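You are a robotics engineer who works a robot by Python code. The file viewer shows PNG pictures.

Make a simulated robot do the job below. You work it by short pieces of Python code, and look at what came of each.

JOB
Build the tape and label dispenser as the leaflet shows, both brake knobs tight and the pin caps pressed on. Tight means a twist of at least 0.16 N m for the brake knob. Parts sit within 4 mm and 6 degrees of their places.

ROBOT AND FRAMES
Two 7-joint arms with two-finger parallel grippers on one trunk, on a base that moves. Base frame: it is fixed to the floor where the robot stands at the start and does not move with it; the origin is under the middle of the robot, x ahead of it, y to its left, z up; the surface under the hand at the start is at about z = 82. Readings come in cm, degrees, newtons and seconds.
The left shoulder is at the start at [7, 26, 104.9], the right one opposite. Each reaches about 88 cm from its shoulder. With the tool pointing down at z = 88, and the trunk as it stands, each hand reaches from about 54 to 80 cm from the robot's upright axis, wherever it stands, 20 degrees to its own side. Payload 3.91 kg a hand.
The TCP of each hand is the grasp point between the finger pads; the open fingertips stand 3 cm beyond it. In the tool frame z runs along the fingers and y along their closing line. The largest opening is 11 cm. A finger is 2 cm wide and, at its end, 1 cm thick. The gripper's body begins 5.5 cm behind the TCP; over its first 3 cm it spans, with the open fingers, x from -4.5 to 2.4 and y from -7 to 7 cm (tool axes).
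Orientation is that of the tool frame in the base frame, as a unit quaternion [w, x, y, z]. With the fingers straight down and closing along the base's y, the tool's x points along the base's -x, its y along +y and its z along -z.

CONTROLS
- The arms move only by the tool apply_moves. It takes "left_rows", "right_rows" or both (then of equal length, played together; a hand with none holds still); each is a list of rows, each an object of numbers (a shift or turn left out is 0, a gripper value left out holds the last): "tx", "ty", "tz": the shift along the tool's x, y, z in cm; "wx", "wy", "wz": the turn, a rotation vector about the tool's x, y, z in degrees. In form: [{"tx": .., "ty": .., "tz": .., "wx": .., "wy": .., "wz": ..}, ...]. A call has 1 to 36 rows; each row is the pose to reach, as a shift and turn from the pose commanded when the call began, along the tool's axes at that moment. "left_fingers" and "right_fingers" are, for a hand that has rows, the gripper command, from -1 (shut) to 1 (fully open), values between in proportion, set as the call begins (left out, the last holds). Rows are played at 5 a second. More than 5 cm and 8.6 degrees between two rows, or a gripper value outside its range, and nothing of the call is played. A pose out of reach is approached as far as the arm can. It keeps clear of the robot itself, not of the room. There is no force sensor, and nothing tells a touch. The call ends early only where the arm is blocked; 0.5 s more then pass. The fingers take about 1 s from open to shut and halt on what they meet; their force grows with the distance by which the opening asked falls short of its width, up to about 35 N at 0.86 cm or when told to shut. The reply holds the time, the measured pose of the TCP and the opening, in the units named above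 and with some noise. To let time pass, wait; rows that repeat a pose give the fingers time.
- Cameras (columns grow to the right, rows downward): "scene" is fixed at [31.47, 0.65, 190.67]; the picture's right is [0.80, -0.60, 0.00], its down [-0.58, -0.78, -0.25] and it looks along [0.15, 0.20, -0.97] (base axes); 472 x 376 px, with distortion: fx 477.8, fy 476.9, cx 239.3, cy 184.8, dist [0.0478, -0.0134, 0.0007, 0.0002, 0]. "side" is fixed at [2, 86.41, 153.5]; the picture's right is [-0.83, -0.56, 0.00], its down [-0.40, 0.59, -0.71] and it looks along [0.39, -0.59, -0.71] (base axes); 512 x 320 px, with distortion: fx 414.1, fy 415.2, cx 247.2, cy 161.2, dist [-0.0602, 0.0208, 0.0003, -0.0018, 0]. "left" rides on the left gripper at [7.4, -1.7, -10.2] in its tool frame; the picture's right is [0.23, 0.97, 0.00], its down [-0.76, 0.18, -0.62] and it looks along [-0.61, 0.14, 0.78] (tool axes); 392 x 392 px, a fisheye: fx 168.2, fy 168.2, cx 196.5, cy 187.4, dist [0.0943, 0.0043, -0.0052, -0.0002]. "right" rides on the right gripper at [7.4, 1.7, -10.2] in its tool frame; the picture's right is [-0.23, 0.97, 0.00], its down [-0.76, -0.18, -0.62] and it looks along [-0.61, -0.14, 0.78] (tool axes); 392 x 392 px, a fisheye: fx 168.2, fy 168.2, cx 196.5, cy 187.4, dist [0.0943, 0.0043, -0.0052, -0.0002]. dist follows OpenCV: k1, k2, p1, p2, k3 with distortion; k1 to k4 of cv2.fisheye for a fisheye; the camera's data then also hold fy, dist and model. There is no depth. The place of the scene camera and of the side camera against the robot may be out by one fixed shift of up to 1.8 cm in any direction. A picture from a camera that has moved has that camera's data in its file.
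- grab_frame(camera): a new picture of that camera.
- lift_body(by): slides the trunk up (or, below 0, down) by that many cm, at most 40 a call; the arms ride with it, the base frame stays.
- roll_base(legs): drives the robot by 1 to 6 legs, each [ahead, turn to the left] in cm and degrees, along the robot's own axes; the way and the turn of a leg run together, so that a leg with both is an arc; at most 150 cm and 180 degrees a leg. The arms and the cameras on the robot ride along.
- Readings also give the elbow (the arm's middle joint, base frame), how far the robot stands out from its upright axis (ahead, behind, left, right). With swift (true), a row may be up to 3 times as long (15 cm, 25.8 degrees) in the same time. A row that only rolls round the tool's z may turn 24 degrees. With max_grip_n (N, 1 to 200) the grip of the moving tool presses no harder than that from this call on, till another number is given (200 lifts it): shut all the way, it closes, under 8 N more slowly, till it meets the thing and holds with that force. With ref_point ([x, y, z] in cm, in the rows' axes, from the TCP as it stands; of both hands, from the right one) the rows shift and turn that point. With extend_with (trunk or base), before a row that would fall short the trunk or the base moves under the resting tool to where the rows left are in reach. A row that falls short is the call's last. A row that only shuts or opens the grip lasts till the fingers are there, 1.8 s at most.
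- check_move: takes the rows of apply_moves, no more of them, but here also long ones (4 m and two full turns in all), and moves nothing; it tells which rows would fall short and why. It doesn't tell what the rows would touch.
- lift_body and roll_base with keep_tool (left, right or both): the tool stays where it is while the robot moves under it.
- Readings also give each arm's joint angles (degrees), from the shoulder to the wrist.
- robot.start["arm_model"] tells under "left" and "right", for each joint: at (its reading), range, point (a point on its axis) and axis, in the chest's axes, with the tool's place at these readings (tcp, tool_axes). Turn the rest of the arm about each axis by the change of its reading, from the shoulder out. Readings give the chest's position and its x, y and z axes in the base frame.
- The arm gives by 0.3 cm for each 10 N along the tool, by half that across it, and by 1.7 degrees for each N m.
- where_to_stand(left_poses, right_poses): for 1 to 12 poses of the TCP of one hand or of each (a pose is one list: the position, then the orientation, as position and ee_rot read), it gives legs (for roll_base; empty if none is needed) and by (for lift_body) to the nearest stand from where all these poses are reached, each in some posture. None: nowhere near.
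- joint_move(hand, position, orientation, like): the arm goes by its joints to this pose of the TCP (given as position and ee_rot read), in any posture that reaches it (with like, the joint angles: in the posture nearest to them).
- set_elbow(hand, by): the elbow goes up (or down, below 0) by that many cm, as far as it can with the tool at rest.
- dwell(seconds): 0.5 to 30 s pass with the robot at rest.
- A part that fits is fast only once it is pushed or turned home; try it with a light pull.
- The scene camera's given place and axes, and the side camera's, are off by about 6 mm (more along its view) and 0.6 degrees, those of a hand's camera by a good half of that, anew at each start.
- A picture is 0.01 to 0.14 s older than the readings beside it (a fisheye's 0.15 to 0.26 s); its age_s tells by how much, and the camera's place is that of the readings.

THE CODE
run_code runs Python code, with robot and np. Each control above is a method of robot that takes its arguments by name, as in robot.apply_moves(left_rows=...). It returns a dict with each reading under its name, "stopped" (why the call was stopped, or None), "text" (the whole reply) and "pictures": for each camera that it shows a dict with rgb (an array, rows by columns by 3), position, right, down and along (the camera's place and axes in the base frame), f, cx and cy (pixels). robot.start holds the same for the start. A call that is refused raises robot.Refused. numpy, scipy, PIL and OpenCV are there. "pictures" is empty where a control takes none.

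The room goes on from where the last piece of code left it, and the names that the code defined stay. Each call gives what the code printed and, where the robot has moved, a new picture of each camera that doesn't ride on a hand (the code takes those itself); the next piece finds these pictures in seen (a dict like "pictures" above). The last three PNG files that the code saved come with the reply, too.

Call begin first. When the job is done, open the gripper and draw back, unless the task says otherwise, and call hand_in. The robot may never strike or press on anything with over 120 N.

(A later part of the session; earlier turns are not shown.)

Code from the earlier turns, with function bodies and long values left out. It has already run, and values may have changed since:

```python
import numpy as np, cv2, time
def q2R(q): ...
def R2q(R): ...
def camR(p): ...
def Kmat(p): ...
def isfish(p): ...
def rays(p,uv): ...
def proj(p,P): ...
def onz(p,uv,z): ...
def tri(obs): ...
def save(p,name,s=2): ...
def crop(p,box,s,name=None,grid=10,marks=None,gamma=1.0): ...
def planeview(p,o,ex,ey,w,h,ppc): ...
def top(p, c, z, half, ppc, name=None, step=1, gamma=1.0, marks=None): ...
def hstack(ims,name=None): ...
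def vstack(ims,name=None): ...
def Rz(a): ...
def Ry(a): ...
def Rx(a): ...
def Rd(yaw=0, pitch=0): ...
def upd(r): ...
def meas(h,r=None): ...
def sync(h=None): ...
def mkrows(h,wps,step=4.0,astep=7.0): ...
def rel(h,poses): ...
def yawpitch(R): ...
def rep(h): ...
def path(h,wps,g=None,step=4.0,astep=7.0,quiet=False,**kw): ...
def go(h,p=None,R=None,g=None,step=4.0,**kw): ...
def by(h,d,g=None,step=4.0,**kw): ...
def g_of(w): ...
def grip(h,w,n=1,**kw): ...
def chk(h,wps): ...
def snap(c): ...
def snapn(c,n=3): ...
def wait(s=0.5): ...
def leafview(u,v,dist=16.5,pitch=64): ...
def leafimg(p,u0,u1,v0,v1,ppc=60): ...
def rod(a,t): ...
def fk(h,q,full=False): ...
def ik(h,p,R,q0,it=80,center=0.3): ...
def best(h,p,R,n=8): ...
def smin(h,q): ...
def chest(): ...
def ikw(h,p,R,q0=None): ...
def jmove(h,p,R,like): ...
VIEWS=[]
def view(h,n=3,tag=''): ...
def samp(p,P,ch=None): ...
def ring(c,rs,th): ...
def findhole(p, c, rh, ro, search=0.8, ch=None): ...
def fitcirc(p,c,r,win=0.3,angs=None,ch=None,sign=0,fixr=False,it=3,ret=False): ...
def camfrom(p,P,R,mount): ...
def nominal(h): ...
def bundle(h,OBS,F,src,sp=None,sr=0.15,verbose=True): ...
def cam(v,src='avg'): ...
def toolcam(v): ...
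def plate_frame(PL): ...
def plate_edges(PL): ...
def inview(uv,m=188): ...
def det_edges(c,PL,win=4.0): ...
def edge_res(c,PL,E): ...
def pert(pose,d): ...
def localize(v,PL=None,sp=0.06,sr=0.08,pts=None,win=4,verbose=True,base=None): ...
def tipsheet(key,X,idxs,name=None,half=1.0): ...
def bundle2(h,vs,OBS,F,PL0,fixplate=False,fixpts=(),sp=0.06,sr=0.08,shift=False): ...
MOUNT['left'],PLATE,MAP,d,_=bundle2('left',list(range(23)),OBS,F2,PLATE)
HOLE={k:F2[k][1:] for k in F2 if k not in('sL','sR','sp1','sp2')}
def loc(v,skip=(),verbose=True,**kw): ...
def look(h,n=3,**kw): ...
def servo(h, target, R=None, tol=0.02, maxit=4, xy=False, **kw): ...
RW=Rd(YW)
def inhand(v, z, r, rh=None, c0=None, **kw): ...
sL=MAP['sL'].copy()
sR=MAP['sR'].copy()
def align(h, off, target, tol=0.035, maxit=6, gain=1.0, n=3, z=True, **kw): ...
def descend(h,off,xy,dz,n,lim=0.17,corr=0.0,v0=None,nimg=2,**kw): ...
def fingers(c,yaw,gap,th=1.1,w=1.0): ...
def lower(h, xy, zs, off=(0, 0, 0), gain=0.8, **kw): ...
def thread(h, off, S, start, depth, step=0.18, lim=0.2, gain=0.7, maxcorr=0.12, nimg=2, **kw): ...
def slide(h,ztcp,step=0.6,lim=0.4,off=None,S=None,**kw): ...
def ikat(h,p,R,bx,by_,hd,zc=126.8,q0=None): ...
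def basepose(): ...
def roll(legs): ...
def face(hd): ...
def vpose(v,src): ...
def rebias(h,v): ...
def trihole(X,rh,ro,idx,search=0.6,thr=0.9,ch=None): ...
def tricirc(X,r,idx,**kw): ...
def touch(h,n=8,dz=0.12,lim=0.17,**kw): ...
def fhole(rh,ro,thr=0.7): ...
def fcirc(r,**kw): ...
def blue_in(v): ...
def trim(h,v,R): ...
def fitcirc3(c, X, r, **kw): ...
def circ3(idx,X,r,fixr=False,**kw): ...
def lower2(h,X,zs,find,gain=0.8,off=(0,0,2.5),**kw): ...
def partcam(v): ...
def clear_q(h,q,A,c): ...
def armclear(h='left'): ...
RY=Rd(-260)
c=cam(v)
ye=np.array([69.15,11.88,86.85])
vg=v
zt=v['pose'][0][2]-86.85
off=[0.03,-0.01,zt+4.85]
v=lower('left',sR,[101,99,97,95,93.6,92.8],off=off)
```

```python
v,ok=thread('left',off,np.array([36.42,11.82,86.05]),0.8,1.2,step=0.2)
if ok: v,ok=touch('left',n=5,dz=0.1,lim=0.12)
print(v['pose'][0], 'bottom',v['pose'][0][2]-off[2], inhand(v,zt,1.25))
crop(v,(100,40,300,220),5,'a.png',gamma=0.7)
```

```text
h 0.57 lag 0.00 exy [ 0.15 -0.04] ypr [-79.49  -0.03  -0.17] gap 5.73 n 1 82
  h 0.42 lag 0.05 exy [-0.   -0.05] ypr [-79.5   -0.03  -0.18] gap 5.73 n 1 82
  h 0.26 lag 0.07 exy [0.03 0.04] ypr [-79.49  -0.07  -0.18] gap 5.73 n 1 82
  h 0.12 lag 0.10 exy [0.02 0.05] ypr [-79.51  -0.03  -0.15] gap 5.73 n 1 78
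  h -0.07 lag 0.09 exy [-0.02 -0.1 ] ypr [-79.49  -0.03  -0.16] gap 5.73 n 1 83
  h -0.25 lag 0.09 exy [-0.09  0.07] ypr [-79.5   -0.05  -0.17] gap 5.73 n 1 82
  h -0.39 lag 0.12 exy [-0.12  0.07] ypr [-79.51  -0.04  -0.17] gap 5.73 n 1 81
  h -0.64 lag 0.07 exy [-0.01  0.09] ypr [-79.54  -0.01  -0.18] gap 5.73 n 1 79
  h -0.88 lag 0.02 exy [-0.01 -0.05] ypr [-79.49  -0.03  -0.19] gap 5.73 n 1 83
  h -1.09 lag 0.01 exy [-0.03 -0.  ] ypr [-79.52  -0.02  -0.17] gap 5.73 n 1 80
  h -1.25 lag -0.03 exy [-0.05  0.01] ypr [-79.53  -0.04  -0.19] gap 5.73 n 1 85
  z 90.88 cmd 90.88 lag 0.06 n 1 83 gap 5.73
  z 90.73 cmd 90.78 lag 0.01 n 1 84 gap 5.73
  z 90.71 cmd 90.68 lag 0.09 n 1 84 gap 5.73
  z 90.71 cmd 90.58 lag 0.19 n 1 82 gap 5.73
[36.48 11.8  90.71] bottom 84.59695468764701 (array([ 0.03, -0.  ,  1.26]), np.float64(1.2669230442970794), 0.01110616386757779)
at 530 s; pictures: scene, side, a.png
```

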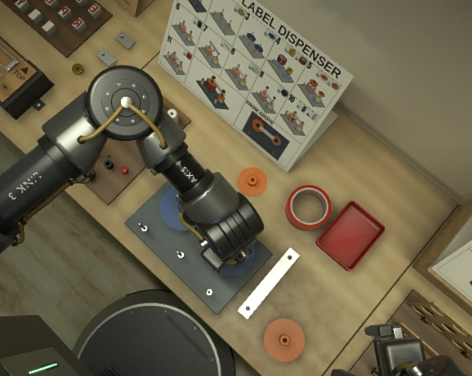

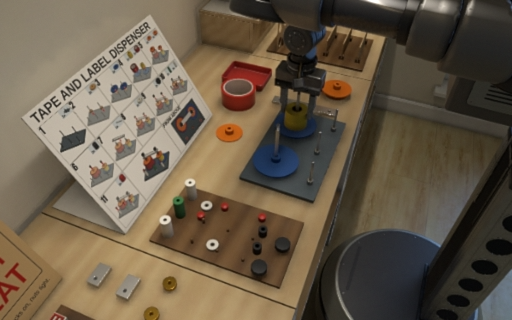

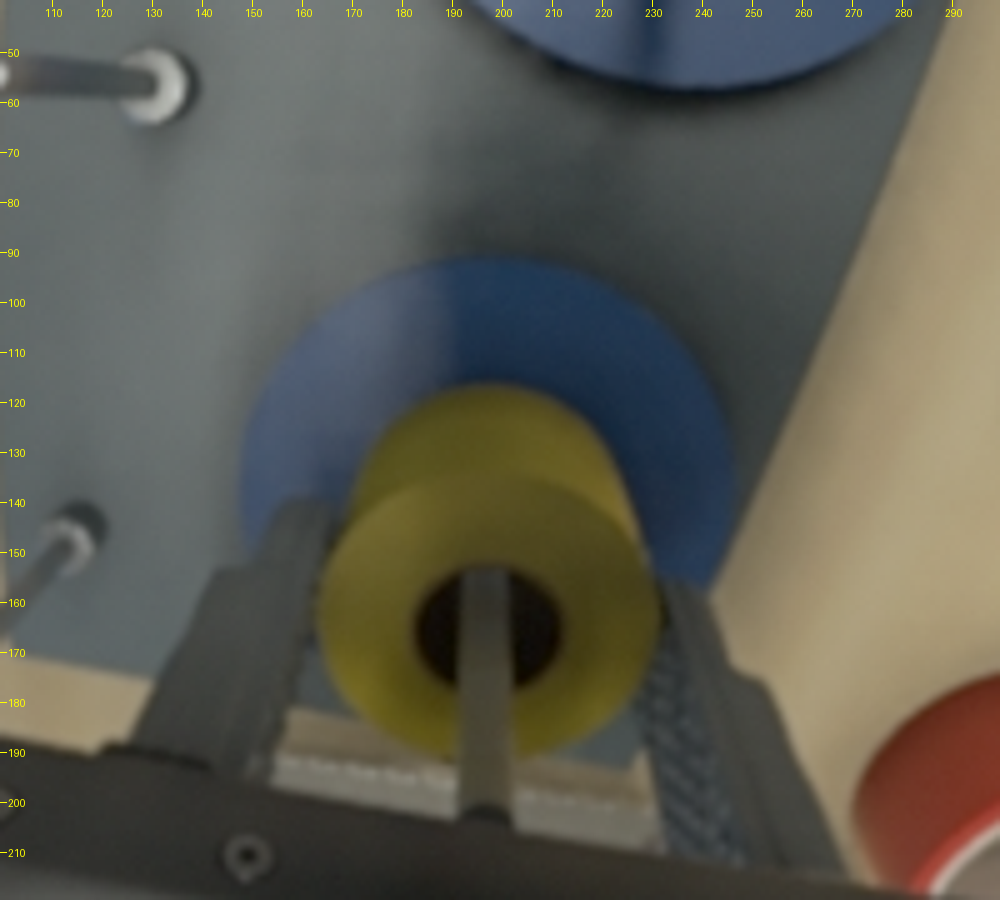

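```python
by('left',[0,0,0.1],quiet=True); grip('left',7.5,max_grip_n=200); wait(0.5); v=look('left'); print(fitcirc(cam(v),[sR[0],sR[1],89.47],2.87))
by('left',[0,0,13],step=2)
face(-6)
q,e,m=ikw('left',[56,9.35,88.1],RW); c_,A=chest(); print(q.round(),e,m,clear_q('left',q,A,c_))
go('left',[55,9,100],RW,g=1,step=2.5); wait(1); v=look('left'); rebias('left',v); c=cam(v); armclear()
print(fitcirc(c,[56,9.35,86.86],4.8),fitcirc(c,[56,9.35,86.86],4.15,win=0.2),fitcirc(c,[56,9.35,86.86],3.8,win=0.2))
save(v,'a.png',2)
```

```text
left t=531 pos [36.61 11.71 90.56] err [ 0.16 -0.19 -0.12] ypr [-79.61  -0.1   -0.23] gap 7.52 J [93, 3, -115, 104, -65, -2, 100] stop None
pts 1 loc n [38, 36, 0, 13] med|r| 0.05 d [ 0.04  0.   -0.    0.   -0.03  0.05] tcp [36.5  11.79 90.6 ] true-cmd [ 0.05 -0.11 -0.08]
(array([36.45, 11.88, 89.47]), np.float64(2.851456067014929), 0.010968109722450547)
left t=534 pos [ 36.27  11.75 103.36] err [-0.18 -0.15 -0.32] ypr [-79.61  -0.01  -0.16] gap 7.52 J [108, 6, -106, 112, -70, 12, 106] stop None
base [-5.66  0.01] -5.95 [-5.85, -0.06, -5.8] took 1.5
left t=536 pos [ 37.86  -0.44 103.56] err [-0.38 -0.2  -0.12] ypr [-95.68   0.07   0.25] gap 7.52 J [108, 6, -106, 112, -70, 11, 106] stop None
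[  86.   12. -111.   66.  -69.    5.   72.] 7.450096394502211e-14 15.342491579406058 [32.17 22.   18.08 15.85 13.43]
left t=539 pos [54.76  8.69 99.64] err [-0.24 -0.31 -0.36] ypr [-79.29   0.02   0.16] gap 11.0 J [103, 13, -117, 80, -69, 17, 84] stop None
pts 1 loc n [29, 6, 0, 42] med|r| 0.09 d [-0.05 -0.03  0.06 -0.    0.06  0.01] tcp [54.77  8.71 99.71] true-cmd [-0.23 -0.29 -0.29]
leaflet clearance [38.2  29.82 24.32 21.88 19.1 ]
(array([56.05,  9.37, 86.86]), np.float64(4.808253793948975), 0.01246070390502263) (array([56.1 ,  9.39, 86.86]), np.float64(4.150023628742994), 0.0072441721803881975) (array([56.07,  9.41, 86.86]), np.float64(3.7294961315619966), 0.009677619162526963)
at 540 s; pictures: scene, side, a.png
```

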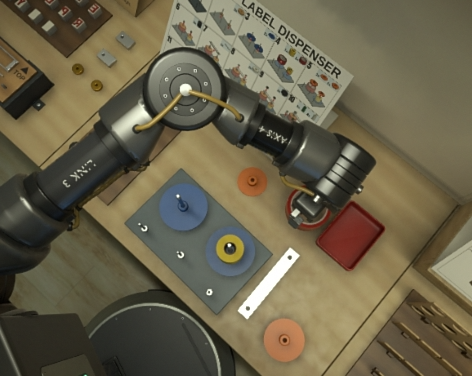

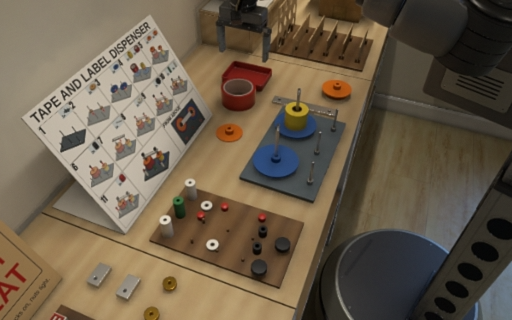

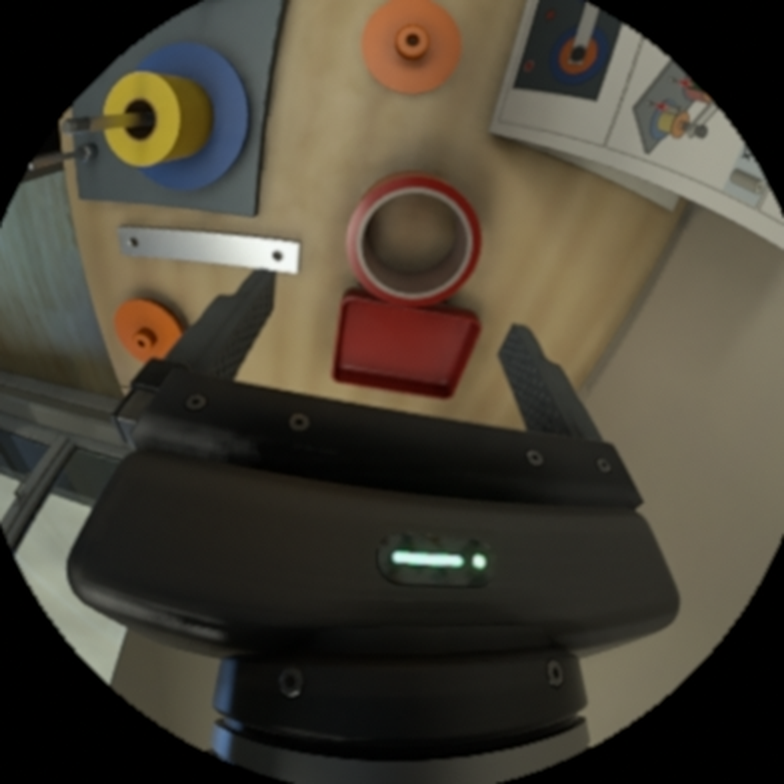

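```python
rd=np.array([56.08,9.39,86.86])
go('left',[rd[0],rd[1],92.5],RW,step=1.5); wait(0.5)
v,X=lower2('left',rd,[90.6,89.1,88.1],fcirc(4.15,win=0.22),off=(0,0,1.3))
grip('left',0,max_grip_n=20); v=look('left'); vg=v; zt=v['pose'][0][2]-86.86
print(zt,inhand(v,zt,4.15,win=0.2))
by('left',[0,0.1,4],step=0.7); by('left',[0,0,12],step=2); v=look('left'); print(inhand(v,zt,4.15,win=0.2))
hstack([crop(vg,(110,70,290,220),4,gamma=0.7),crop(v,(110,70,290,220),4,gamma=0.7)],'a.png')
```

```text
left t=542 pos [56.02  9.18 92.6 ] err [-0.06 -0.21  0.1 ] ypr [-79.86  -0.07   0.09] gap 11.0 J [96, 11, -121, 73, -63, 14, 80] stop None
  z 92.52 obj [56.18  9.38 86.86] True exy [0.2  0.11] ypr [-79.88  -0.13   0.11] gap 11.0 n 0 34
  z 90.72 obj [56.17  9.41 86.86] True exy [-0.   -0.18] ypr [-79.86  -0.05   0.1 ] gap 11.0 n 0 30
  z 89.26 obj [56.17  9.43 86.86] True exy [ 0.08 -0.05] ypr [-79.82  -0.07   0.08] gap 11.0 n 0 27
  z 87.94 obj [56.16  9.43 86.86] True exy [-0.03  0.05] ypr [-79.82  -0.12   0.11] gap 11.0 n 0 24
left t=550 pos [56.26  9.35 87.82] err [-0.04  0.06  0.02] ypr [-79.77  -0.07   0.09] gap 9.66 J [91, 10, -122, 68, -60, 12, 77] stop None
pts 0 loc n [0, 0, 0, 24] med|r| 0.05 d [-0.    0.02 -0.01  0.   -0.01 -0.01] tcp [56.23  9.37 87.92] true-cmd [-0.07  0.08  0.12]
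1.0648433157566757 (array([0.06, 0.01, 1.06]), np.float64(4.123832039223698), 0.009153055559846912)
left t=552 pos [56.22  9.57 92.02] err [-0.08  0.18  0.22] ypr [-79.93  -0.07   0.09] gap 9.66 J [95, 12, -120, 72, -64, 13, 78] stop None
left t=553 pos [ 56.23   9.68 103.95] err [-0.07  0.29  0.15] ypr [-79.77  -0.16   0.01] gap 9.66 J [107, 13, -117, 77, -71, 21, 79] stop None
pts 1 loc n [39, 12, 0, 42] med|r| 0.07 d [-0.   -0.03  0.01 -0.    0.01 -0.02] tcp [ 56.21   9.6  103.89] true-cmd [-0.09  0.21  0.09]
(array([0.06, 0.01, 1.06]), np.float64(4.122390072990841), 0.0087638004919115)
at 554 s; pictures: scene, side, a.png
```

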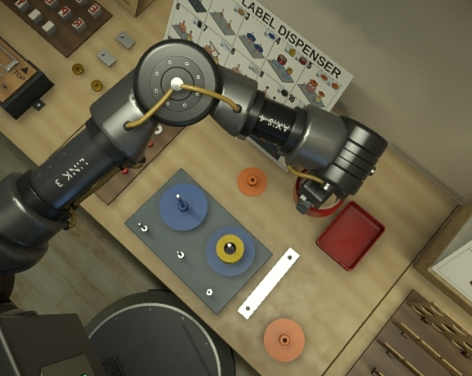

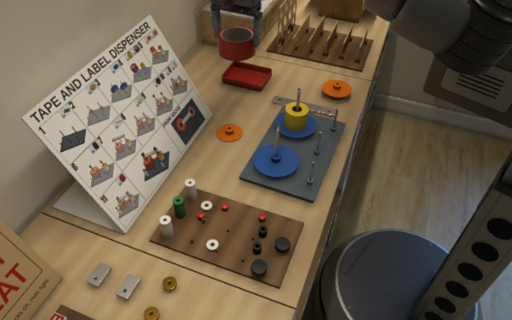

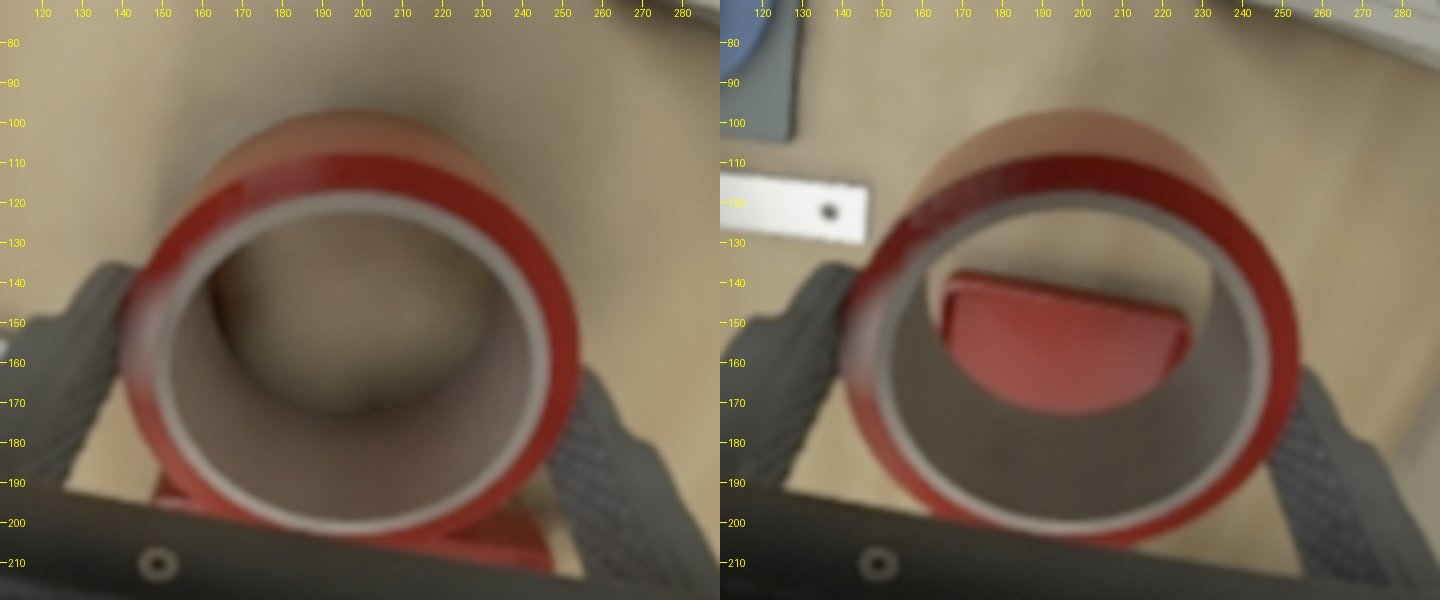

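```python
go('left',[42,9,105],Rd(-95),step=2.5); face(15)
go('left',[sL[0],sL[1],103.5],RW,step=2); wait(1); v=look('left'); print(yawpitch(v['pose'][1])); rebias('left',v)
go('left',[sL[0],sL[1],102.3],RW,step=0.6); wait(0.7); v=look('left'); print(yawpitch(v['pose'][1]),inhand(v,zt,4.15,win=0.2))
off=[0.07,0.01,zt+4.82]
v=lower('left',sL,[100,97,94,92.2,91.4,91.0,90.75],off=off)
print(inhand(v,zt,4.15,win=0.2))
crop(v,(100,40,300,220),5,'a.png',gamma=0.7)
```

```text
left t=556 pos [ 42.01   9.43 105.13] err [0.01 0.43 0.13] ypr [-94.94   0.32   0.01] gap 9.66 J [111, 21, -110, 116, -70, 12, 94] stop None
base [-5.72 -0.02] 14.65 [-5.74, -0.11, 14.8] took 2.0
left t=558 pos [ 35.63  25.61 105.  ] err [-0.1  0.4  0. ] ypr [-74.31   0.09   0.07] gap 9.66 J [111, 21, -110, 116, -71, 12, 95] stop None
left t=559 pos [ 33.85  26.3  103.47] err [ 0.02  0.35 -0.03] ypr [-79.45  -0.06   0.25] gap 9.66 J [110, 22, -111, 120, -70, 9, 92] stop None
pts 0 loc n [34, 36, 42, 12] med|r| 0.08 d [ 0.02  0.04  0.09 -0.1   0.01  0.03] tcp [ 33.84  26.3  103.61] true-cmd [0.01 0.35 0.11]
[-79.41   0.1    0.15]
left t=562 pos [ 33.64  26.   102.27] err [-0.19  0.05 -0.03] ypr [-79.45  -0.06   0.25] gap 9.66 J [108, 22, -111, 120, -70, 8, 92] stop None
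pts 0 loc n [32, 36, 42, 0] med|r| 0.06 d [ 0.07 -0.03  0.06 -0.03 -0.04  0.03] tcp [ 33.65  25.95 102.35] true-cmd [-0.18 -0.01  0.05]
[-79.4    0.01   0.2 ] (array([0.06, 0.01, 1.06]), np.float64(4.12129170759753), 0.0071900501848620735)
  z 99.96 (want 100.00) exy [ 0.02 -0.14] true-cmd [-0.17  0.13  0.01] ypr [-79.38   0.03   0.2 ] n 0 102
  z 96.95 (want 97.00) exy [-0.08  0.07] true-cmd [-0.08  0.03 -0.04] ypr [-79.4    0.01   0.17] n 0 87
  z 93.94 (want 94.00) exy [-0.06  0.  ] true-cmd [-0.04  0.04 -0.09] ypr [-79.43  -0.02   0.21] n 0 85
  z 92.25 (want 92.20) exy [0.01 0.  ] true-cmd [-0.07  0.04 -0.04] ypr [-79.42   0.     0.22] n 0 86
  z 91.39 (want 91.40) exy [ 0.   -0.01] true-cmd [-0.06  0.04 -0.05] ypr [-79.43  -0.04   0.2 ] n 0 86
  z 91.04 (want 91.00) exy [0.04 0.06] true-cmd [-0.1  -0.01 -0.02] ypr [-79.42  -0.01   0.21] n 0 85
  z 90.67 (want 90.75) exy [-0.04 -0.03] true-cmd [-0.05  0.02 -0.09] ypr [-79.44  -0.05   0.19] n 0 87
(array([0.06, 0.01, 1.06]), np.float64(4.12108648305348), 0.007436784263795904)
at 577 s; pictures: scene, side, a.png
```

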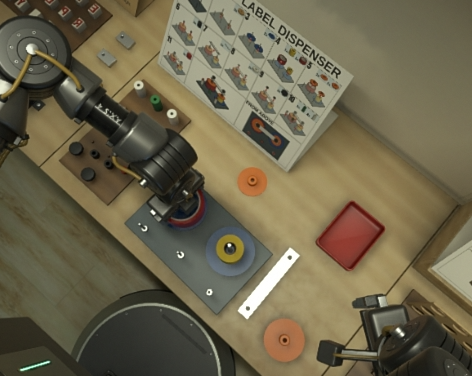

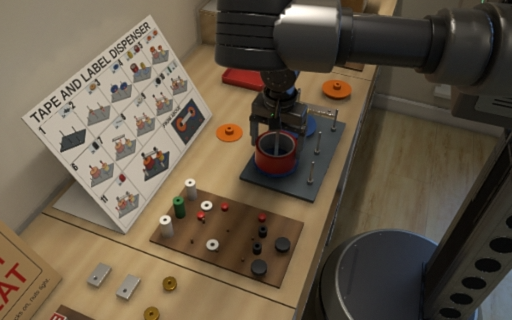

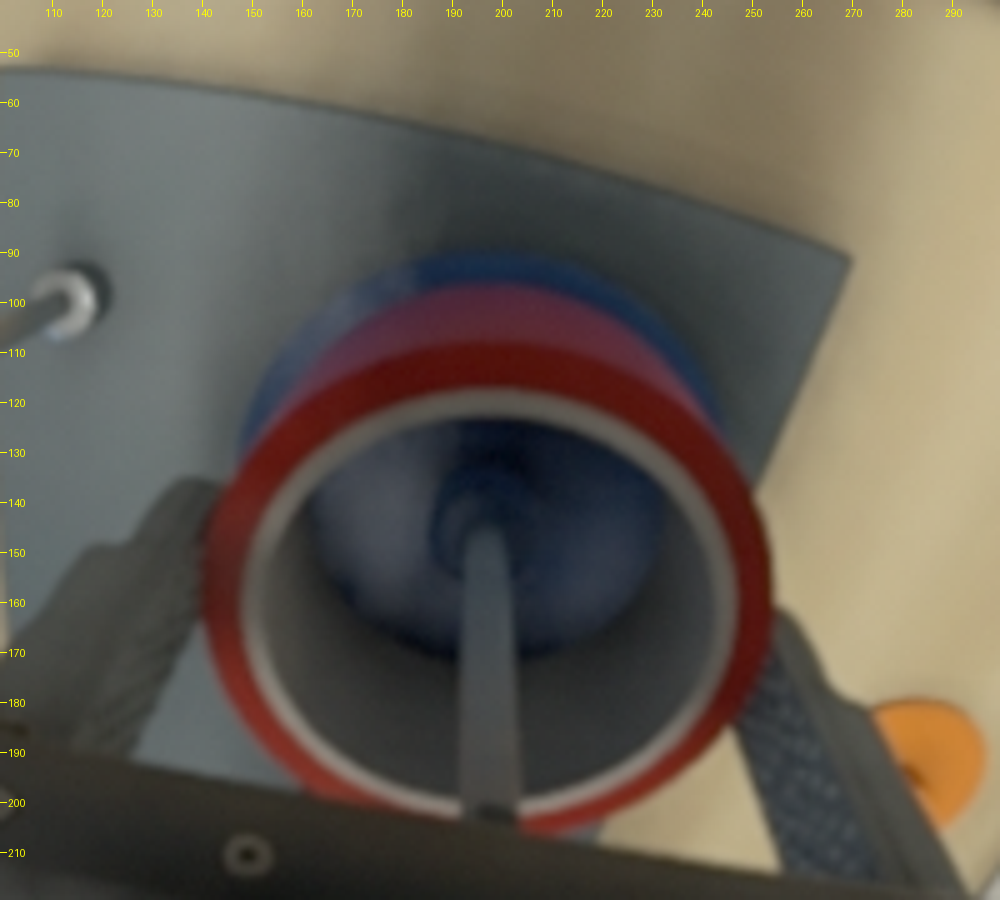

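```python
v,ok=touch('left',n=5,dz=0.09,lim=0.1)
P,R=v['pose']; print(P+R@off)
grip('left',11,max_grip_n=200); wait(0.5); v=look('left'); print(fitcirc(cam(v),[sL[0],sL[1],89.45],4.12,win=0.2))
by('left',[0,0,4],step=1); by('left',[0,0,7],step=2)
i1=len(VIEWS)
for p_,yaw in (([34,26,101],-20),([35,22,101],-90),([35,20,101],-160)):
    go('left',p_,Rd(yaw),step=3,quiet=True); wait(0.5); v=look('left')
xr=circ3(range(i1,i1+3),np.r_[sL[:2],89.45],4.12,win=0.2); xy_=circ3(range(i1+1,i1+3),np.r_[sR[:2],89.45],2.86,win=0.2)
print(sL,sR); save(v,'a.png',2)
```

```text
z 90.62 cmd 90.68 lag 0.04 n 0 85 gap 9.66
  z 90.52 cmd 90.59 lag 0.03 n 0 82 gap 9.66
  z 90.51 cmd 90.50 lag 0.11 n 0 85 gap 9.66
  z 90.50 cmd 90.41 lag 0.19 n 0 85 gap 9.66
[33.86 25.98 84.62]
left t=583 pos [33.82 26.   90.38] err [-0.09  0.12 -0.03] ypr [-79.93   0.09   0.07] gap 11.01 J [94, 20, -118, 112, -64, -6, 86] stop None
pts 0 loc n [13, 27, 42, 0] med|r| 0.05 d [-0.01  0.   -0.03  0.02  0.   -0.02] tcp [33.81 25.96 90.35] true-cmd [-0.1   0.08 -0.06]
(array([33.84, 26.  , 89.45]), np.float64(4.1081607062271654), 0.007766264204428719)
left t=585 pos [33.83 25.94 94.34] err [-0.08  0.06 -0.07] ypr [-79.93   0.18   0.15] gap 11.01 J [99, 20, -116, 115, -66, -2, 88] stop None
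left t=586 pos [ 33.56  25.77 101.49] err [-0.35 -0.11  0.08] ypr [-79.93   0.09   0.07] gap 11.01 J [107, 21, -112, 119, -69, 6, 92] stop None
pts 5 loc n [25, 70, 42, 25] med|r| 0.05 d [-0.02 -0.01  0.03 -0.01  0.01 -0.  ] tcp [ 33.91  25.92 100.96] true-cmd [-0.09 -0.08 -0.04]
pts 1 loc n [44, 52, 42, 21] med|r| 0.06 d [ 0.06  0.01 -0.04 -0.03 -0.02  0.04] tcp [ 34.84  22.13 100.93] true-cmd [-0.16  0.13 -0.07]
pts 1 loc n [70, 56, 29, 21] med|r| 0.06 d [ 0.01  0.06 -0.02  0.02 -0.05 -0.01] tcp [ 34.86  20.06 100.97] true-cmd [-0.14  0.06 -0.03]
centre [33.87 25.96 89.43] tilt deg [-0.33  0.39] r 4.145 res 0.010
centre [36.48 11.83 89.38] tilt deg [-0.16 -0.08] r 2.916 res 0.010
[33.83 25.95 95.4 ] [36.4  11.83 95.42]
at 597 s; pictures: scene, side, a.png
```

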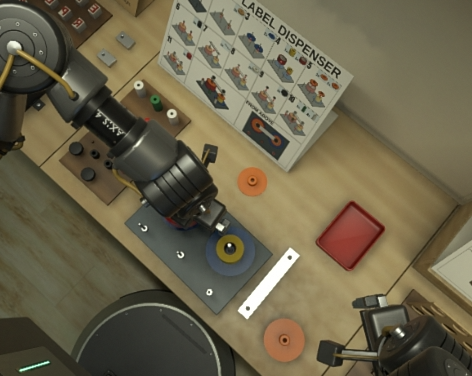

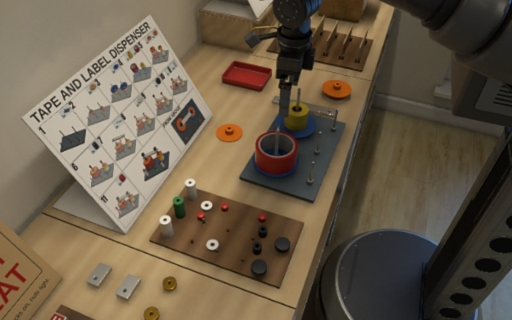

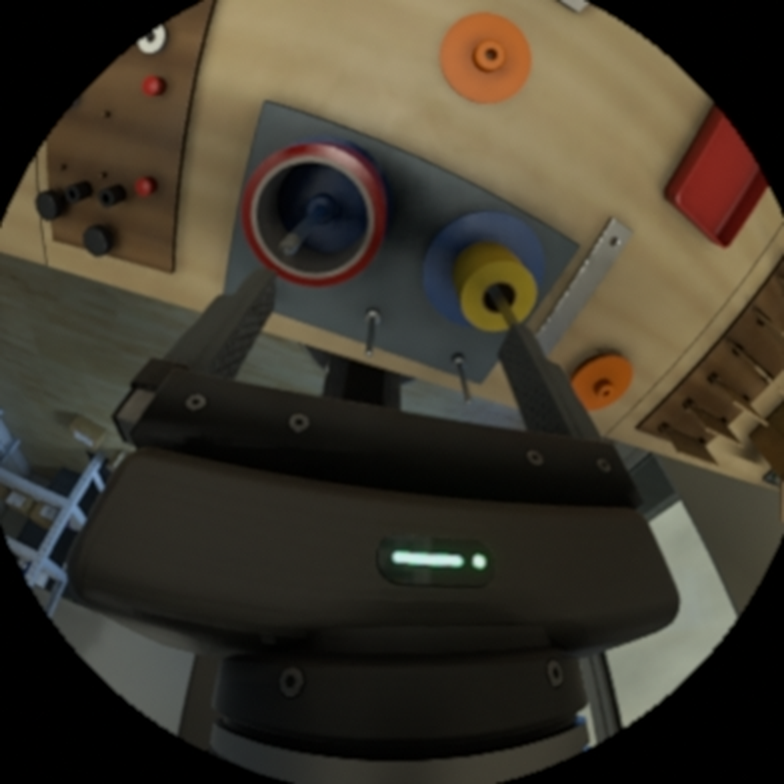

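```python
go('left',[38,22,102],RW,g=g_of(3.6),step=3); face(8)
os_=MAP['os'].copy()
q,e,m=ikw('left',[os_[0],os_[1],85.5],RW); c_,A=chest(); print(q.round(),e,m,clear_q('left',q,A,c_))
path('left',[([48,21.5,101],RW),([os_[0],os_[1],92],RW,2)],step=2.5); wait(0.7); v=look('left'); rebias('left',v)
go('left',[os_[0],os_[1],89],RW,step=1); wait(0.5)
del HOLE['os']
v,X=lower2('left',os_,[87.3,86.2,85.65],fhole(.43,.85)); armclear()
print(fitcirc(cam(v),[X[0],X[1],82.33],3.4,win=0.4))
v,ok=touch('left',n=6,dz=0.1,lim=0.14)
crop(v,(110,70,290,220),5,'a.png',gamma=0.7)
```

```text
left t=600 pos [ 37.91  22.05 102.15] err [-0.09  0.05  0.15] ypr [-79.54  -0.18  -0.15] gap 3.58 J [109, 13, -114, 109, -66, 12, 90] stop None
base [-5.66  0.04] 7.99 [-5.62, 0.08, 8.1] took 1.5
left t=602 pos [ 40.15  16.78 102.16] err [-0.19 -0.08  0.16] ypr [-86.19  -0.01  -0.32] gap 3.58 J [109, 13, -114, 108, -66, 12, 90] stop None
[  83.   11. -110.   69.  -68.    1.   61.] 1.0500500376982682e-14 16.03480201211228 [35.97 20.77 16.91 14.26 11.14]
left t=604 pos [50.06 21.79 91.93] err [-0.09 -0.25 -0.07] ypr [-79.77  -0.01  -0.16] gap 3.58 J [96, 10, -122, 78, -60, 12, 72] stop None
pts 1 loc n [30, 21, 0, 0] med|r| 0.11 d [ 0.08 -0.07  0.06 -0.05  0.07  0.04] tcp [50.05 21.89 91.85] true-cmd [-0.09 -0.15 -0.15]
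left t=606 pos [50.28 22.01 89.09] err [ 0.13 -0.03  0.09] ypr [-79.61  -0.1   -0.23] gap 3.58 J [93, 10, -123, 75, -59, 11, 70] stop None
  z 89.02 obj [50.19 22.11 83.68] True exy [-0.    0.09] ypr [-79.6   -0.01  -0.16] gap 3.58 n 0 6
  z 87.36 obj [50.13 22.15 83.68] True exy [ 0.07 -0.09] ypr [-79.58  -0.04  -0.19] gap 3.58 n 0 0
  z 86.25 obj [50.19 22.05 83.68] True exy [ 0.17 -0.09] ypr [-79.62  -0.01  -0.12] gap 3.58 n 0 2
  z 85.68 obj [50.1  22.12 83.68] True exy [-0.05 -0.05] ypr [-79.62  -0.02  -0.17] gap 3.58 n 0 1
leaflet clearance [37.36 21.6  16.87 14.24 11.12]
(array([50.05, 22.19, 82.33]), np.float64(3.4630569911988003), 0.020328903081385796)
  z 85.55 cmd 85.42 lag -0.03 n 0 0 gap 3.58
  z 85.45 cmd 85.32 lag -0.03 n 0 0 gap 3.58
  z 85.37 cmd 85.22 lag -0.01 n 0 0 gap 3.58
  z 85.35 cmd 85.12 lag 0.07 n 0 0 gap 3.61
  z 85.33 cmd 85.02 lag 0.15 n 0 0 gap 3.59
at 619 s; pictures: scene, side, a.png
```

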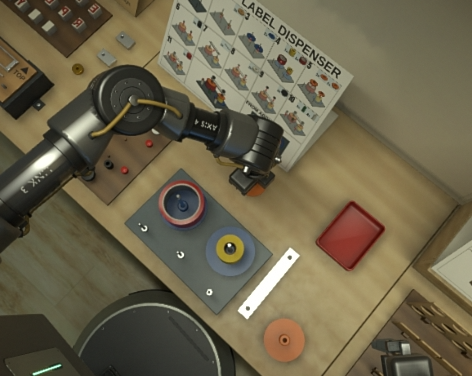

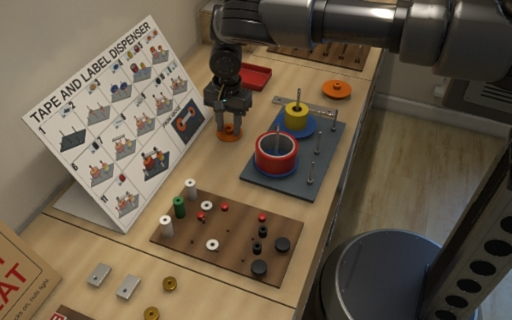

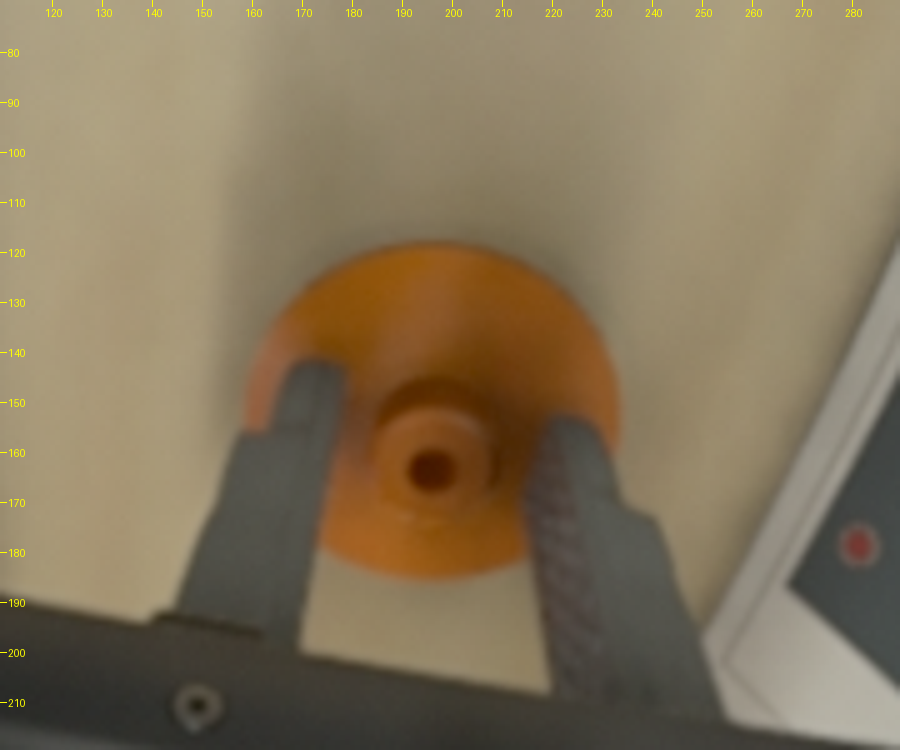

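```python
fa=np.r_[np.arange(110,251,4),np.arange(-70,71,4)]
cc,rO,e=inhand(v,3.0,3.46); print(cc,rO,e, findhole(toolcam(v),[0,0,1.63],.43,.85,0.4))
by('left',[0,0,0.3],quiet=True); wait(0.5)
grip('left',0,max_grip_n=20); v=look('left'); vg=v; zg=v['pose'][0][2]
cc,r_,e=inhand(v,3.1,3.46); zd=(3.1+10.7)*rO/r_-10.7; print('zd by radius',zd,'by pose',zg-82.34); zd=(zd+zg-82.34)/2; zt=zd-1.37
def or_in(v,r): return findhole(toolcam(v),[0,0,zt],.43,.85,0.4), inhand(v,zd,r), inhand(v,zd,r,angs=np.arange(80,281,4),fixr=True)
print(or_in(v,rO))
by('left',[0,0,3],step=0.7)
path('left',[([48,21,101],None),([42,16,102],None),([sR[0],sR[1],102],RW)],step=2.5); wait(0.7); v=look('left'); print(yawpitch(v['pose'][1]))
by('left',[0,0,-2],step=0.6); wait(0.7); v=look('left'); print(or_in(v,rO))
hstack([crop(vg,(110,70,290,220),4,gamma=0.7),crop(v,(110,70,290,220),4,gamma=0.7)],'a.png')
```

```text
[ 0.08 -0.09  3.  ] 3.4884169595404244 0.018967189608908974 (array([ 0.03, -0.07,  1.63]), 0.8785610198974609)
left t=621 pos [50.28 21.99 85.54] err [-0.05  0.02  0.22] ypr [-79.61   0.     0.  ] gap 2.22 J [90, 8, -127, 72, -55, 11, 70] stop None
pts 0 loc n [0, 0, 0, 0] med|r| -1.00 d [0. 0. 0. 0. 0. 0.] tcp [50.32 22.02 85.53] true-cmd [-0.02  0.06  0.21]
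zd by radius 3.266456645247745 by pose 3.1906070004135785
((array([-0.  ,  0.  ,  1.86]), 0.8695243000984192), (array([ 0.07, -0.01,  3.23]), np.float64(3.478916523143931), 0.016414638779575164), (array([ 0.07, -0.  ,  3.23]), 3.4884169595404244, 0.010444219465941762))
left t=623 pos [50.09 21.93 88.37] err [-0.24 -0.04  0.05] ypr [-79.61  -0.01  -0.16] gap 2.2 J [93, 9, -125, 75, -57, 11, 71] stop None
left t=626 pos [ 36.38  11.76 102.07] err [-0.02 -0.07  0.07] ypr [-79.61  -0.09  -0.07] gap 2.2 J [107, 8, -109, 114, -68, 9, 108] stop None
pts 0 loc n [27, 50, 0, 14] med|r| 0.04 d [-0.03  0.    0.06  0.01  0.03  0.05] tcp [ 36.38  11.8  102.16] true-cmd [-0.02 -0.02  0.16]
[-79.58  -0.09  -0.2 ]
left t=628 pos [ 36.41  12.03 100.17] err [0.01 0.2  0.17] ypr [-79.61  -0.01  -0.16] gap 2.2 J [105, 7, -110, 113, -68, 7, 107] stop None
pts 0 loc n [28, 49, 0, 14] med|r| 0.04 d [-0.04  0.01 -0.03  0.01  0.02  0.06] tcp [ 36.35  12.01 100.2 ] true-cmd [-0.05  0.18  0.2 ]
((array([0.06, 0.  , 1.86]), 0.899387001991272), (array([ 0.05, -0.01,  3.23]), np.float64(3.468074182399178), 0.01437787420948089), (array([0.07, 0.02, 3.23]), 3.4884169595404244, 0.016982521319665045))
at 630 s; pictures: scene, side, a.png
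```

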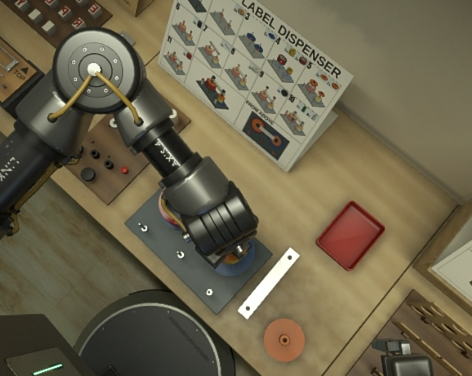

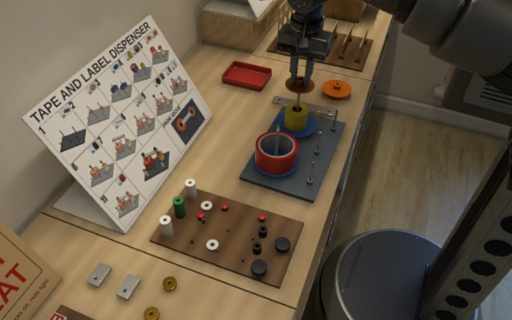

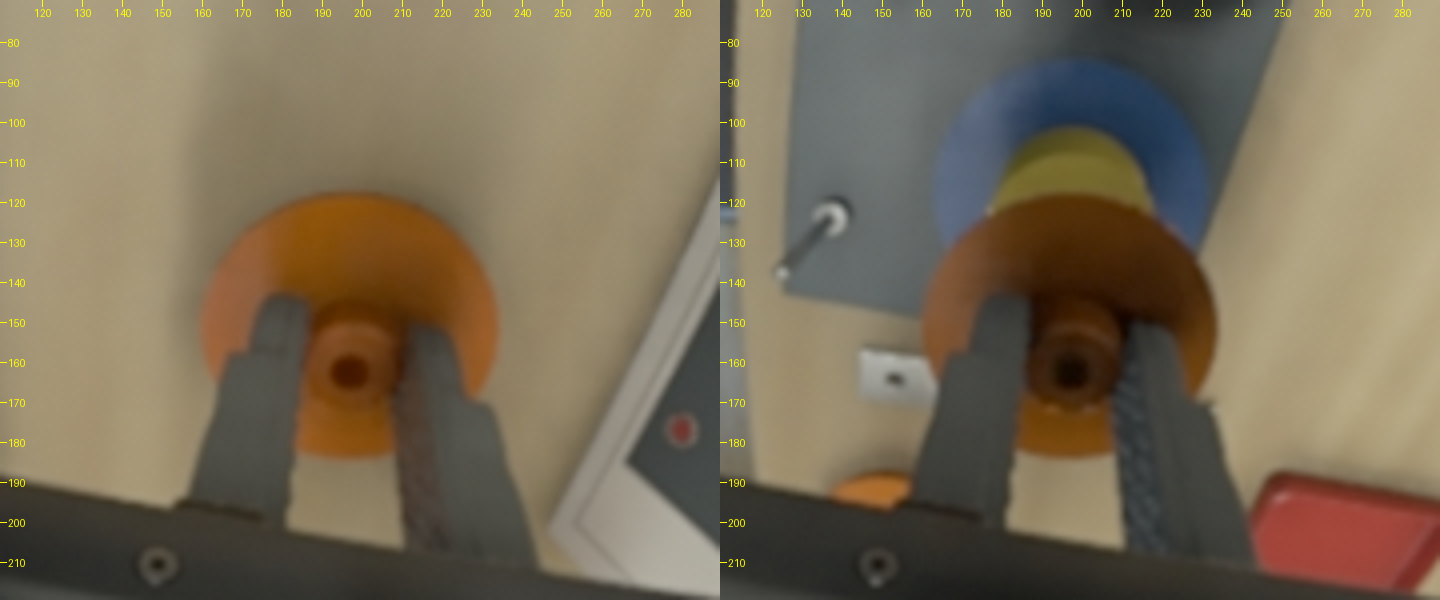

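```python
sR=np.array([36.42,11.82,95.41])
off=[0.04,0.0,zd+0.35]
v,ok=thread('left',off,sR,0.8,2.4)
if ok: v,ok=slide('left',89.45+off[2]+0.3,off=off,S=sR)
if ok: v,ok=touch('left',n=7,dz=0.1,lim=0.12)
print('bottom',v['pose'][0][2]-off[2],or_in(v,rO)); crop(v,(110,70,290,220),5,'a.png',gamma=0.6)
```

```text
h 0.75 lag 0.00 exy [0.03 0.06] ypr [-79.54  -0.03  -0.16] gap 2.2 n 0 93
  h 0.57 lag 0.00 exy [0.08 0.01] ypr [-79.58  -0.03  -0.19] gap 2.2 n 0 91
  h 0.34 lag -0.05 exy [-0.1   0.01] ypr [-79.57  -0.05  -0.21] gap 2.2 n 0 93
  h 0.43 lag 0.04 exy [0.02 0.02] ypr [-79.57  -0.02  -0.21] gap 2.2 n 0 92
  h 0.27 lag 0.06 exy [ 0.05 -0.11] ypr [-79.57  -0.02  -0.21] gap 2.2 n 0 91
  h 0.25 lag 0.04 exy [-0.03  0.08] ypr [-79.59  -0.06  -0.18] gap 2.2 n 0 90
  h 0.22 lag -0.02 exy [-0.01 -0.03] ypr [-79.58  -0.13  -0.13] gap 2.2 n 0 90
  h 0.06 lag 0.01 exy [0.01 0.06] ypr [-79.57  -0.04  -0.18] gap 2.2 n 0 89
  h -0.18 lag -0.05 exy [-0.09 -0.01] ypr [-79.57  -0.04  -0.21] gap 2.2 n 0 89
  h -0.40 lag -0.09 exy [0.05 0.04] ypr [-79.59  -0.06  -0.16] gap 2.2 n 0 91
  h -0.54 lag -0.05 exy [0.08 0.  ] ypr [-79.57  -0.07  -0.18] gap 2.2 n 0 91
  h -0.77 lag -0.10 exy [0.07 0.02] ypr [-79.59  -0.07  -0.19] gap 2.2 n 0 90
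  h -0.89 lag -0.04 exy [0.04 0.01] ypr [-79.55  -0.06  -0.2 ] gap 2.2 n 0 89
  h -1.02 lag 0.01 exy [-0.05 -0.08] ypr [-79.53  -0.    -0.2 ] gap 2.2 n 0 87
  h -1.16 lag 0.05 exy [-0.01  0.03] ypr [-79.55  -0.04  -0.2 ] gap 2.2 n 0 87
  h -1.28 lag 0.11 exy [-0.03  0.04] ypr [-79.57  -0.01  -0.21] gap 2.2 n 0 87
  h -1.53 lag 0.04 exy [-0.01 -0.01] ypr [-79.55   0.02  -0.2 ] gap 2.2 n 0 87
  h -1.67 lag 0.08 exy [-0.02  0.05] ypr [-79.59  -0.1   -0.17] gap 2.2 n 0 87
  h -1.88 lag 0.05 exy [ 0.03 -0.04] ypr [-79.55  -0.01  -0.21] gap 2.2 n 0 90
  h -2.01 lag 0.10 exy [ 0.01 -0.02] ypr [-79.57  -0.01  -0.24] gap 2.2 n 0 89
  h -2.30 lag -0.01 exy [-0. -0.] ypr [-79.57  -0.05  -0.24] gap 2.2 n 0 88
  h -2.41 lag -0.03 exy [-0.02  0.01] ypr [-79.58  -0.06  -0.24] gap 2.2 n 0 87
  tcp [36.47 11.75 95.95] lag -0.03 gap 2.2
  tcp [36.49 11.83 95.4 ] lag 0.02 gap 2.2
  tcp [36.48 11.85 94.8 ] lag 0.02 gap 2.2
  tcp [36.37 11.79 94.21] lag 0.03 gap 2.2
  tcp [36.4  11.72 93.65] lag 0.07 gap 2.2
  tcp [36.46 11.75 93.33] lag 0.07 gap 2.2
  z 93.09 cmd 93.01 lag -0.13 n 0 89 gap 2.2
  z 92.98 cmd 92.91 lag -0.14 n 0 89 gap 2.2
  z 92.98 cmd 92.81 lag -0.04 n 0 89 gap 2.2
  z 92.90 cmd 92.71 lag -0.02 n 0 89 gap 2.2
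  z 92.91 cmd 92.61 lag 0.09 n 0 89 gap 2.2
  z 92.90 cmd 92.51 lag 0.18 n 0 89 gap 2.2
bottom 89.32167713674986 ((array([0.17, 0.7 , 1.86]), 0.5972933173179626), (array([0.06, 0.03, 3.23]), np.float64(3.5042125865584755), 0.027681405555573857), (array([0.04, 0.02, 3.23]), 3.4884169595404244, 0.04068605703381811))
at 668 s; pictures: scene, side, a.png
```

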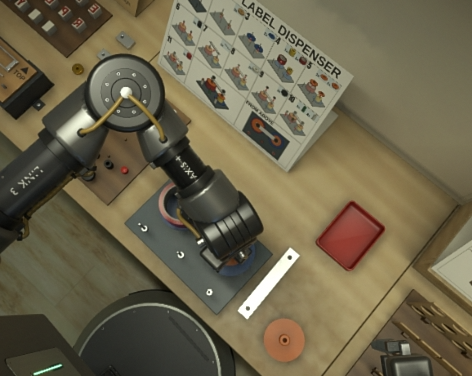

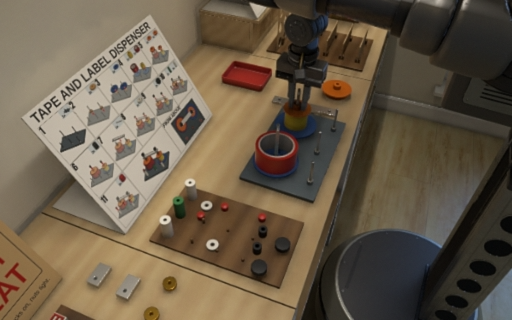

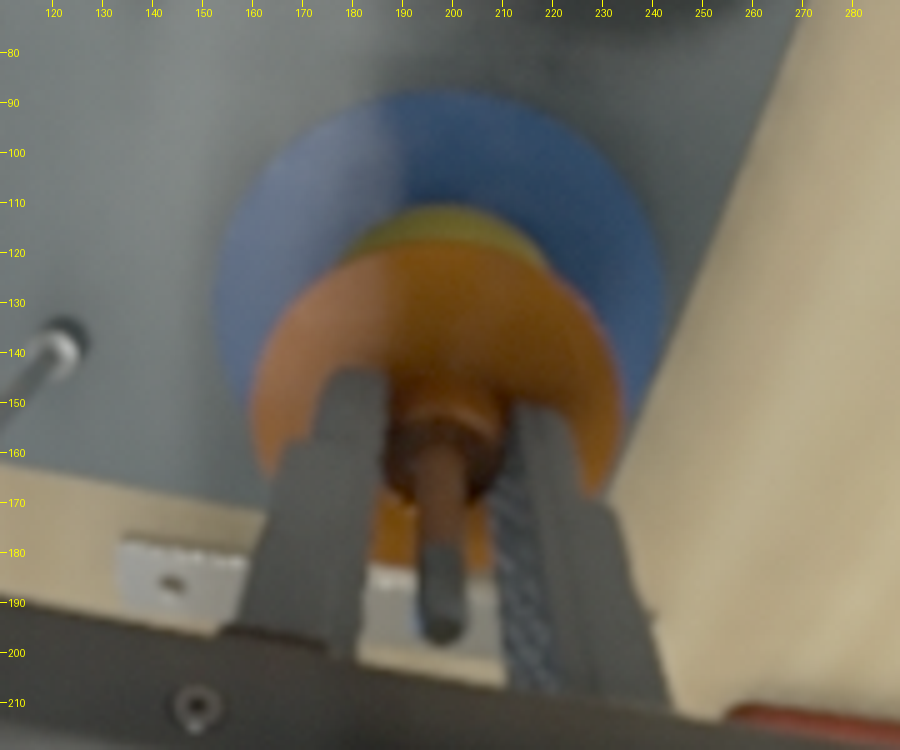

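```python
by('left',[0,0,0.22],quiet=True); grip('left',3.7,max_grip_n=200); wait(0.5); v=look('left'); print(fitcirc(cam(v),[sR[0],sR[1],89.72],3.48))
by('left',[0,0,3],step=1,quiet=True); by('left',[0,0,8],step=2)
go('left',[37,20,104],RW,step=3); face(-33)
ob=MAP['ob'].copy(); RB=Rd(-125)
path('left',[([ob[0],ob[1],100],RB),([ob[0],ob[1],93],RB,2)],step=2.5); wait(0.7); v=look('left'); rebias('left',v)
go('left',[ob[0],ob[1],90.3],RB,step=1); wait(0.5)
v,X=lower2('left',ob,[88.8,87.7,87.1],fhole(.43,.85))
print(fitcirc(cam(v),[X[0],X[1],83.74],4.3,win=0.4))
v,ok=touch('left',n=7,dz=0.1,lim=0.14)
crop(v,(110,70,290,220),5,'a.png',gamma=0.7)
```

```text
left t=669 pos [36.5  11.79 92.9 ] err [-0.06  0.14  0.17] ypr [-79.7   -0.18  -0.15] gap 3.69 J [97, 6, -115, 109, -64, -1, 104] stop None
pts 0 loc n [29, 39, 0, 15] med|r| 0.03 d [-0.04  0.   -0.05 -0.    0.    0.05] tcp [36.37 11.78 92.9 ] true-cmd [-0.18  0.13  0.17]
(array([36.34, 11.87, 89.72]), np.float64(3.4690340212738224), 0.030840709128622468)
left t=673 pos [ 36.51  11.88 103.74] err [-0.05  0.23  0.01] ypr [-79.7   -0.01  -0.16] gap 3.69 J [109, 8, -108, 114, -69, 12, 107] stop None
left t=674 pos [ 36.95  20.26 104.2 ] err [-0.05  0.26  0.2 ] ypr [-79.7   -0.03  -0.32] gap 3.69 J [111, 20, -111, 118, -69, 11, 99] stop None
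base [-5.78 -0.04] -33.52 [-5.72, 0.04, -33.4] took 2.5
left t=677 pos [ 39.41 -13.09 104.25] err [-0.02  0.18  0.25] ypr [-121.18   -0.06   -0.1 ] gap 3.69 J [111, 20, -111, 118, -69, 11, 99] stop None
left t=680 pos [34.96 -9.79 93.21] err [0.19 0.04 0.21] ypr [-124.97   -0.15   -0.05] gap 3.69 J [97, 18, -117, 125, -66, -8, 103] stop None
pts 0 loc n [0, 9, 0, 3] med|r| 0.02 d [-0.    0.04  0.01  0.02  0.   -0.  ] tcp [34.92 -9.68 93.21] true-cmd [0.15 0.15 0.21]
left t=682 pos [34.86 -9.76 90.4 ] err [0.09 0.07 0.1 ] ypr [-124.97   -0.15   -0.05] gap 3.69 J [93, 17, -118, 122, -65, -11, 100] stop None
  z 90.43 obj [34.82 -9.79 85.18] True exy [ 0.03 -0.04] ypr [-124.94   -0.14   -0.07] gap 3.69 n 0 8
  z 88.73 obj [34.82 -9.91 85.18] True exy [ 0.02 -0.02] ypr [-124.91   -0.15   -0.02] gap 3.69 n 0 4
  z 87.72 obj [34.82 -9.86 85.18] True exy [-0.06 -0.05] ypr [-124.91   -0.12   -0.02] gap 3.69 n 0 3
  z 87.07 obj [34.81 -9.86 85.18] True exy [ 0.01 -0.08] ypr [-125.37   -0.02   -0.06] gap 3.69 n 0 2
(array([34.81, -9.87, 83.74]), np.float64(4.316033030055477), 0.01264256152766663)
  z 86.99 cmd 86.93 lag 0.01 n 0 2 gap 3.69
  z 86.99 cmd 86.83 lag 0.12 n 0 2 gap 3.69
  z 86.88 cmd 86.73 lag 0.11 n 0 1 gap 3.71
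  z 86.89 cmd 86.63 lag 0.22 n 0 1 gap 3.7
  z 86.89 cmd 86.53 lag 0.31 n 0 2 gap 3.7
at 693 s; pictures: scene, side, a.png
```

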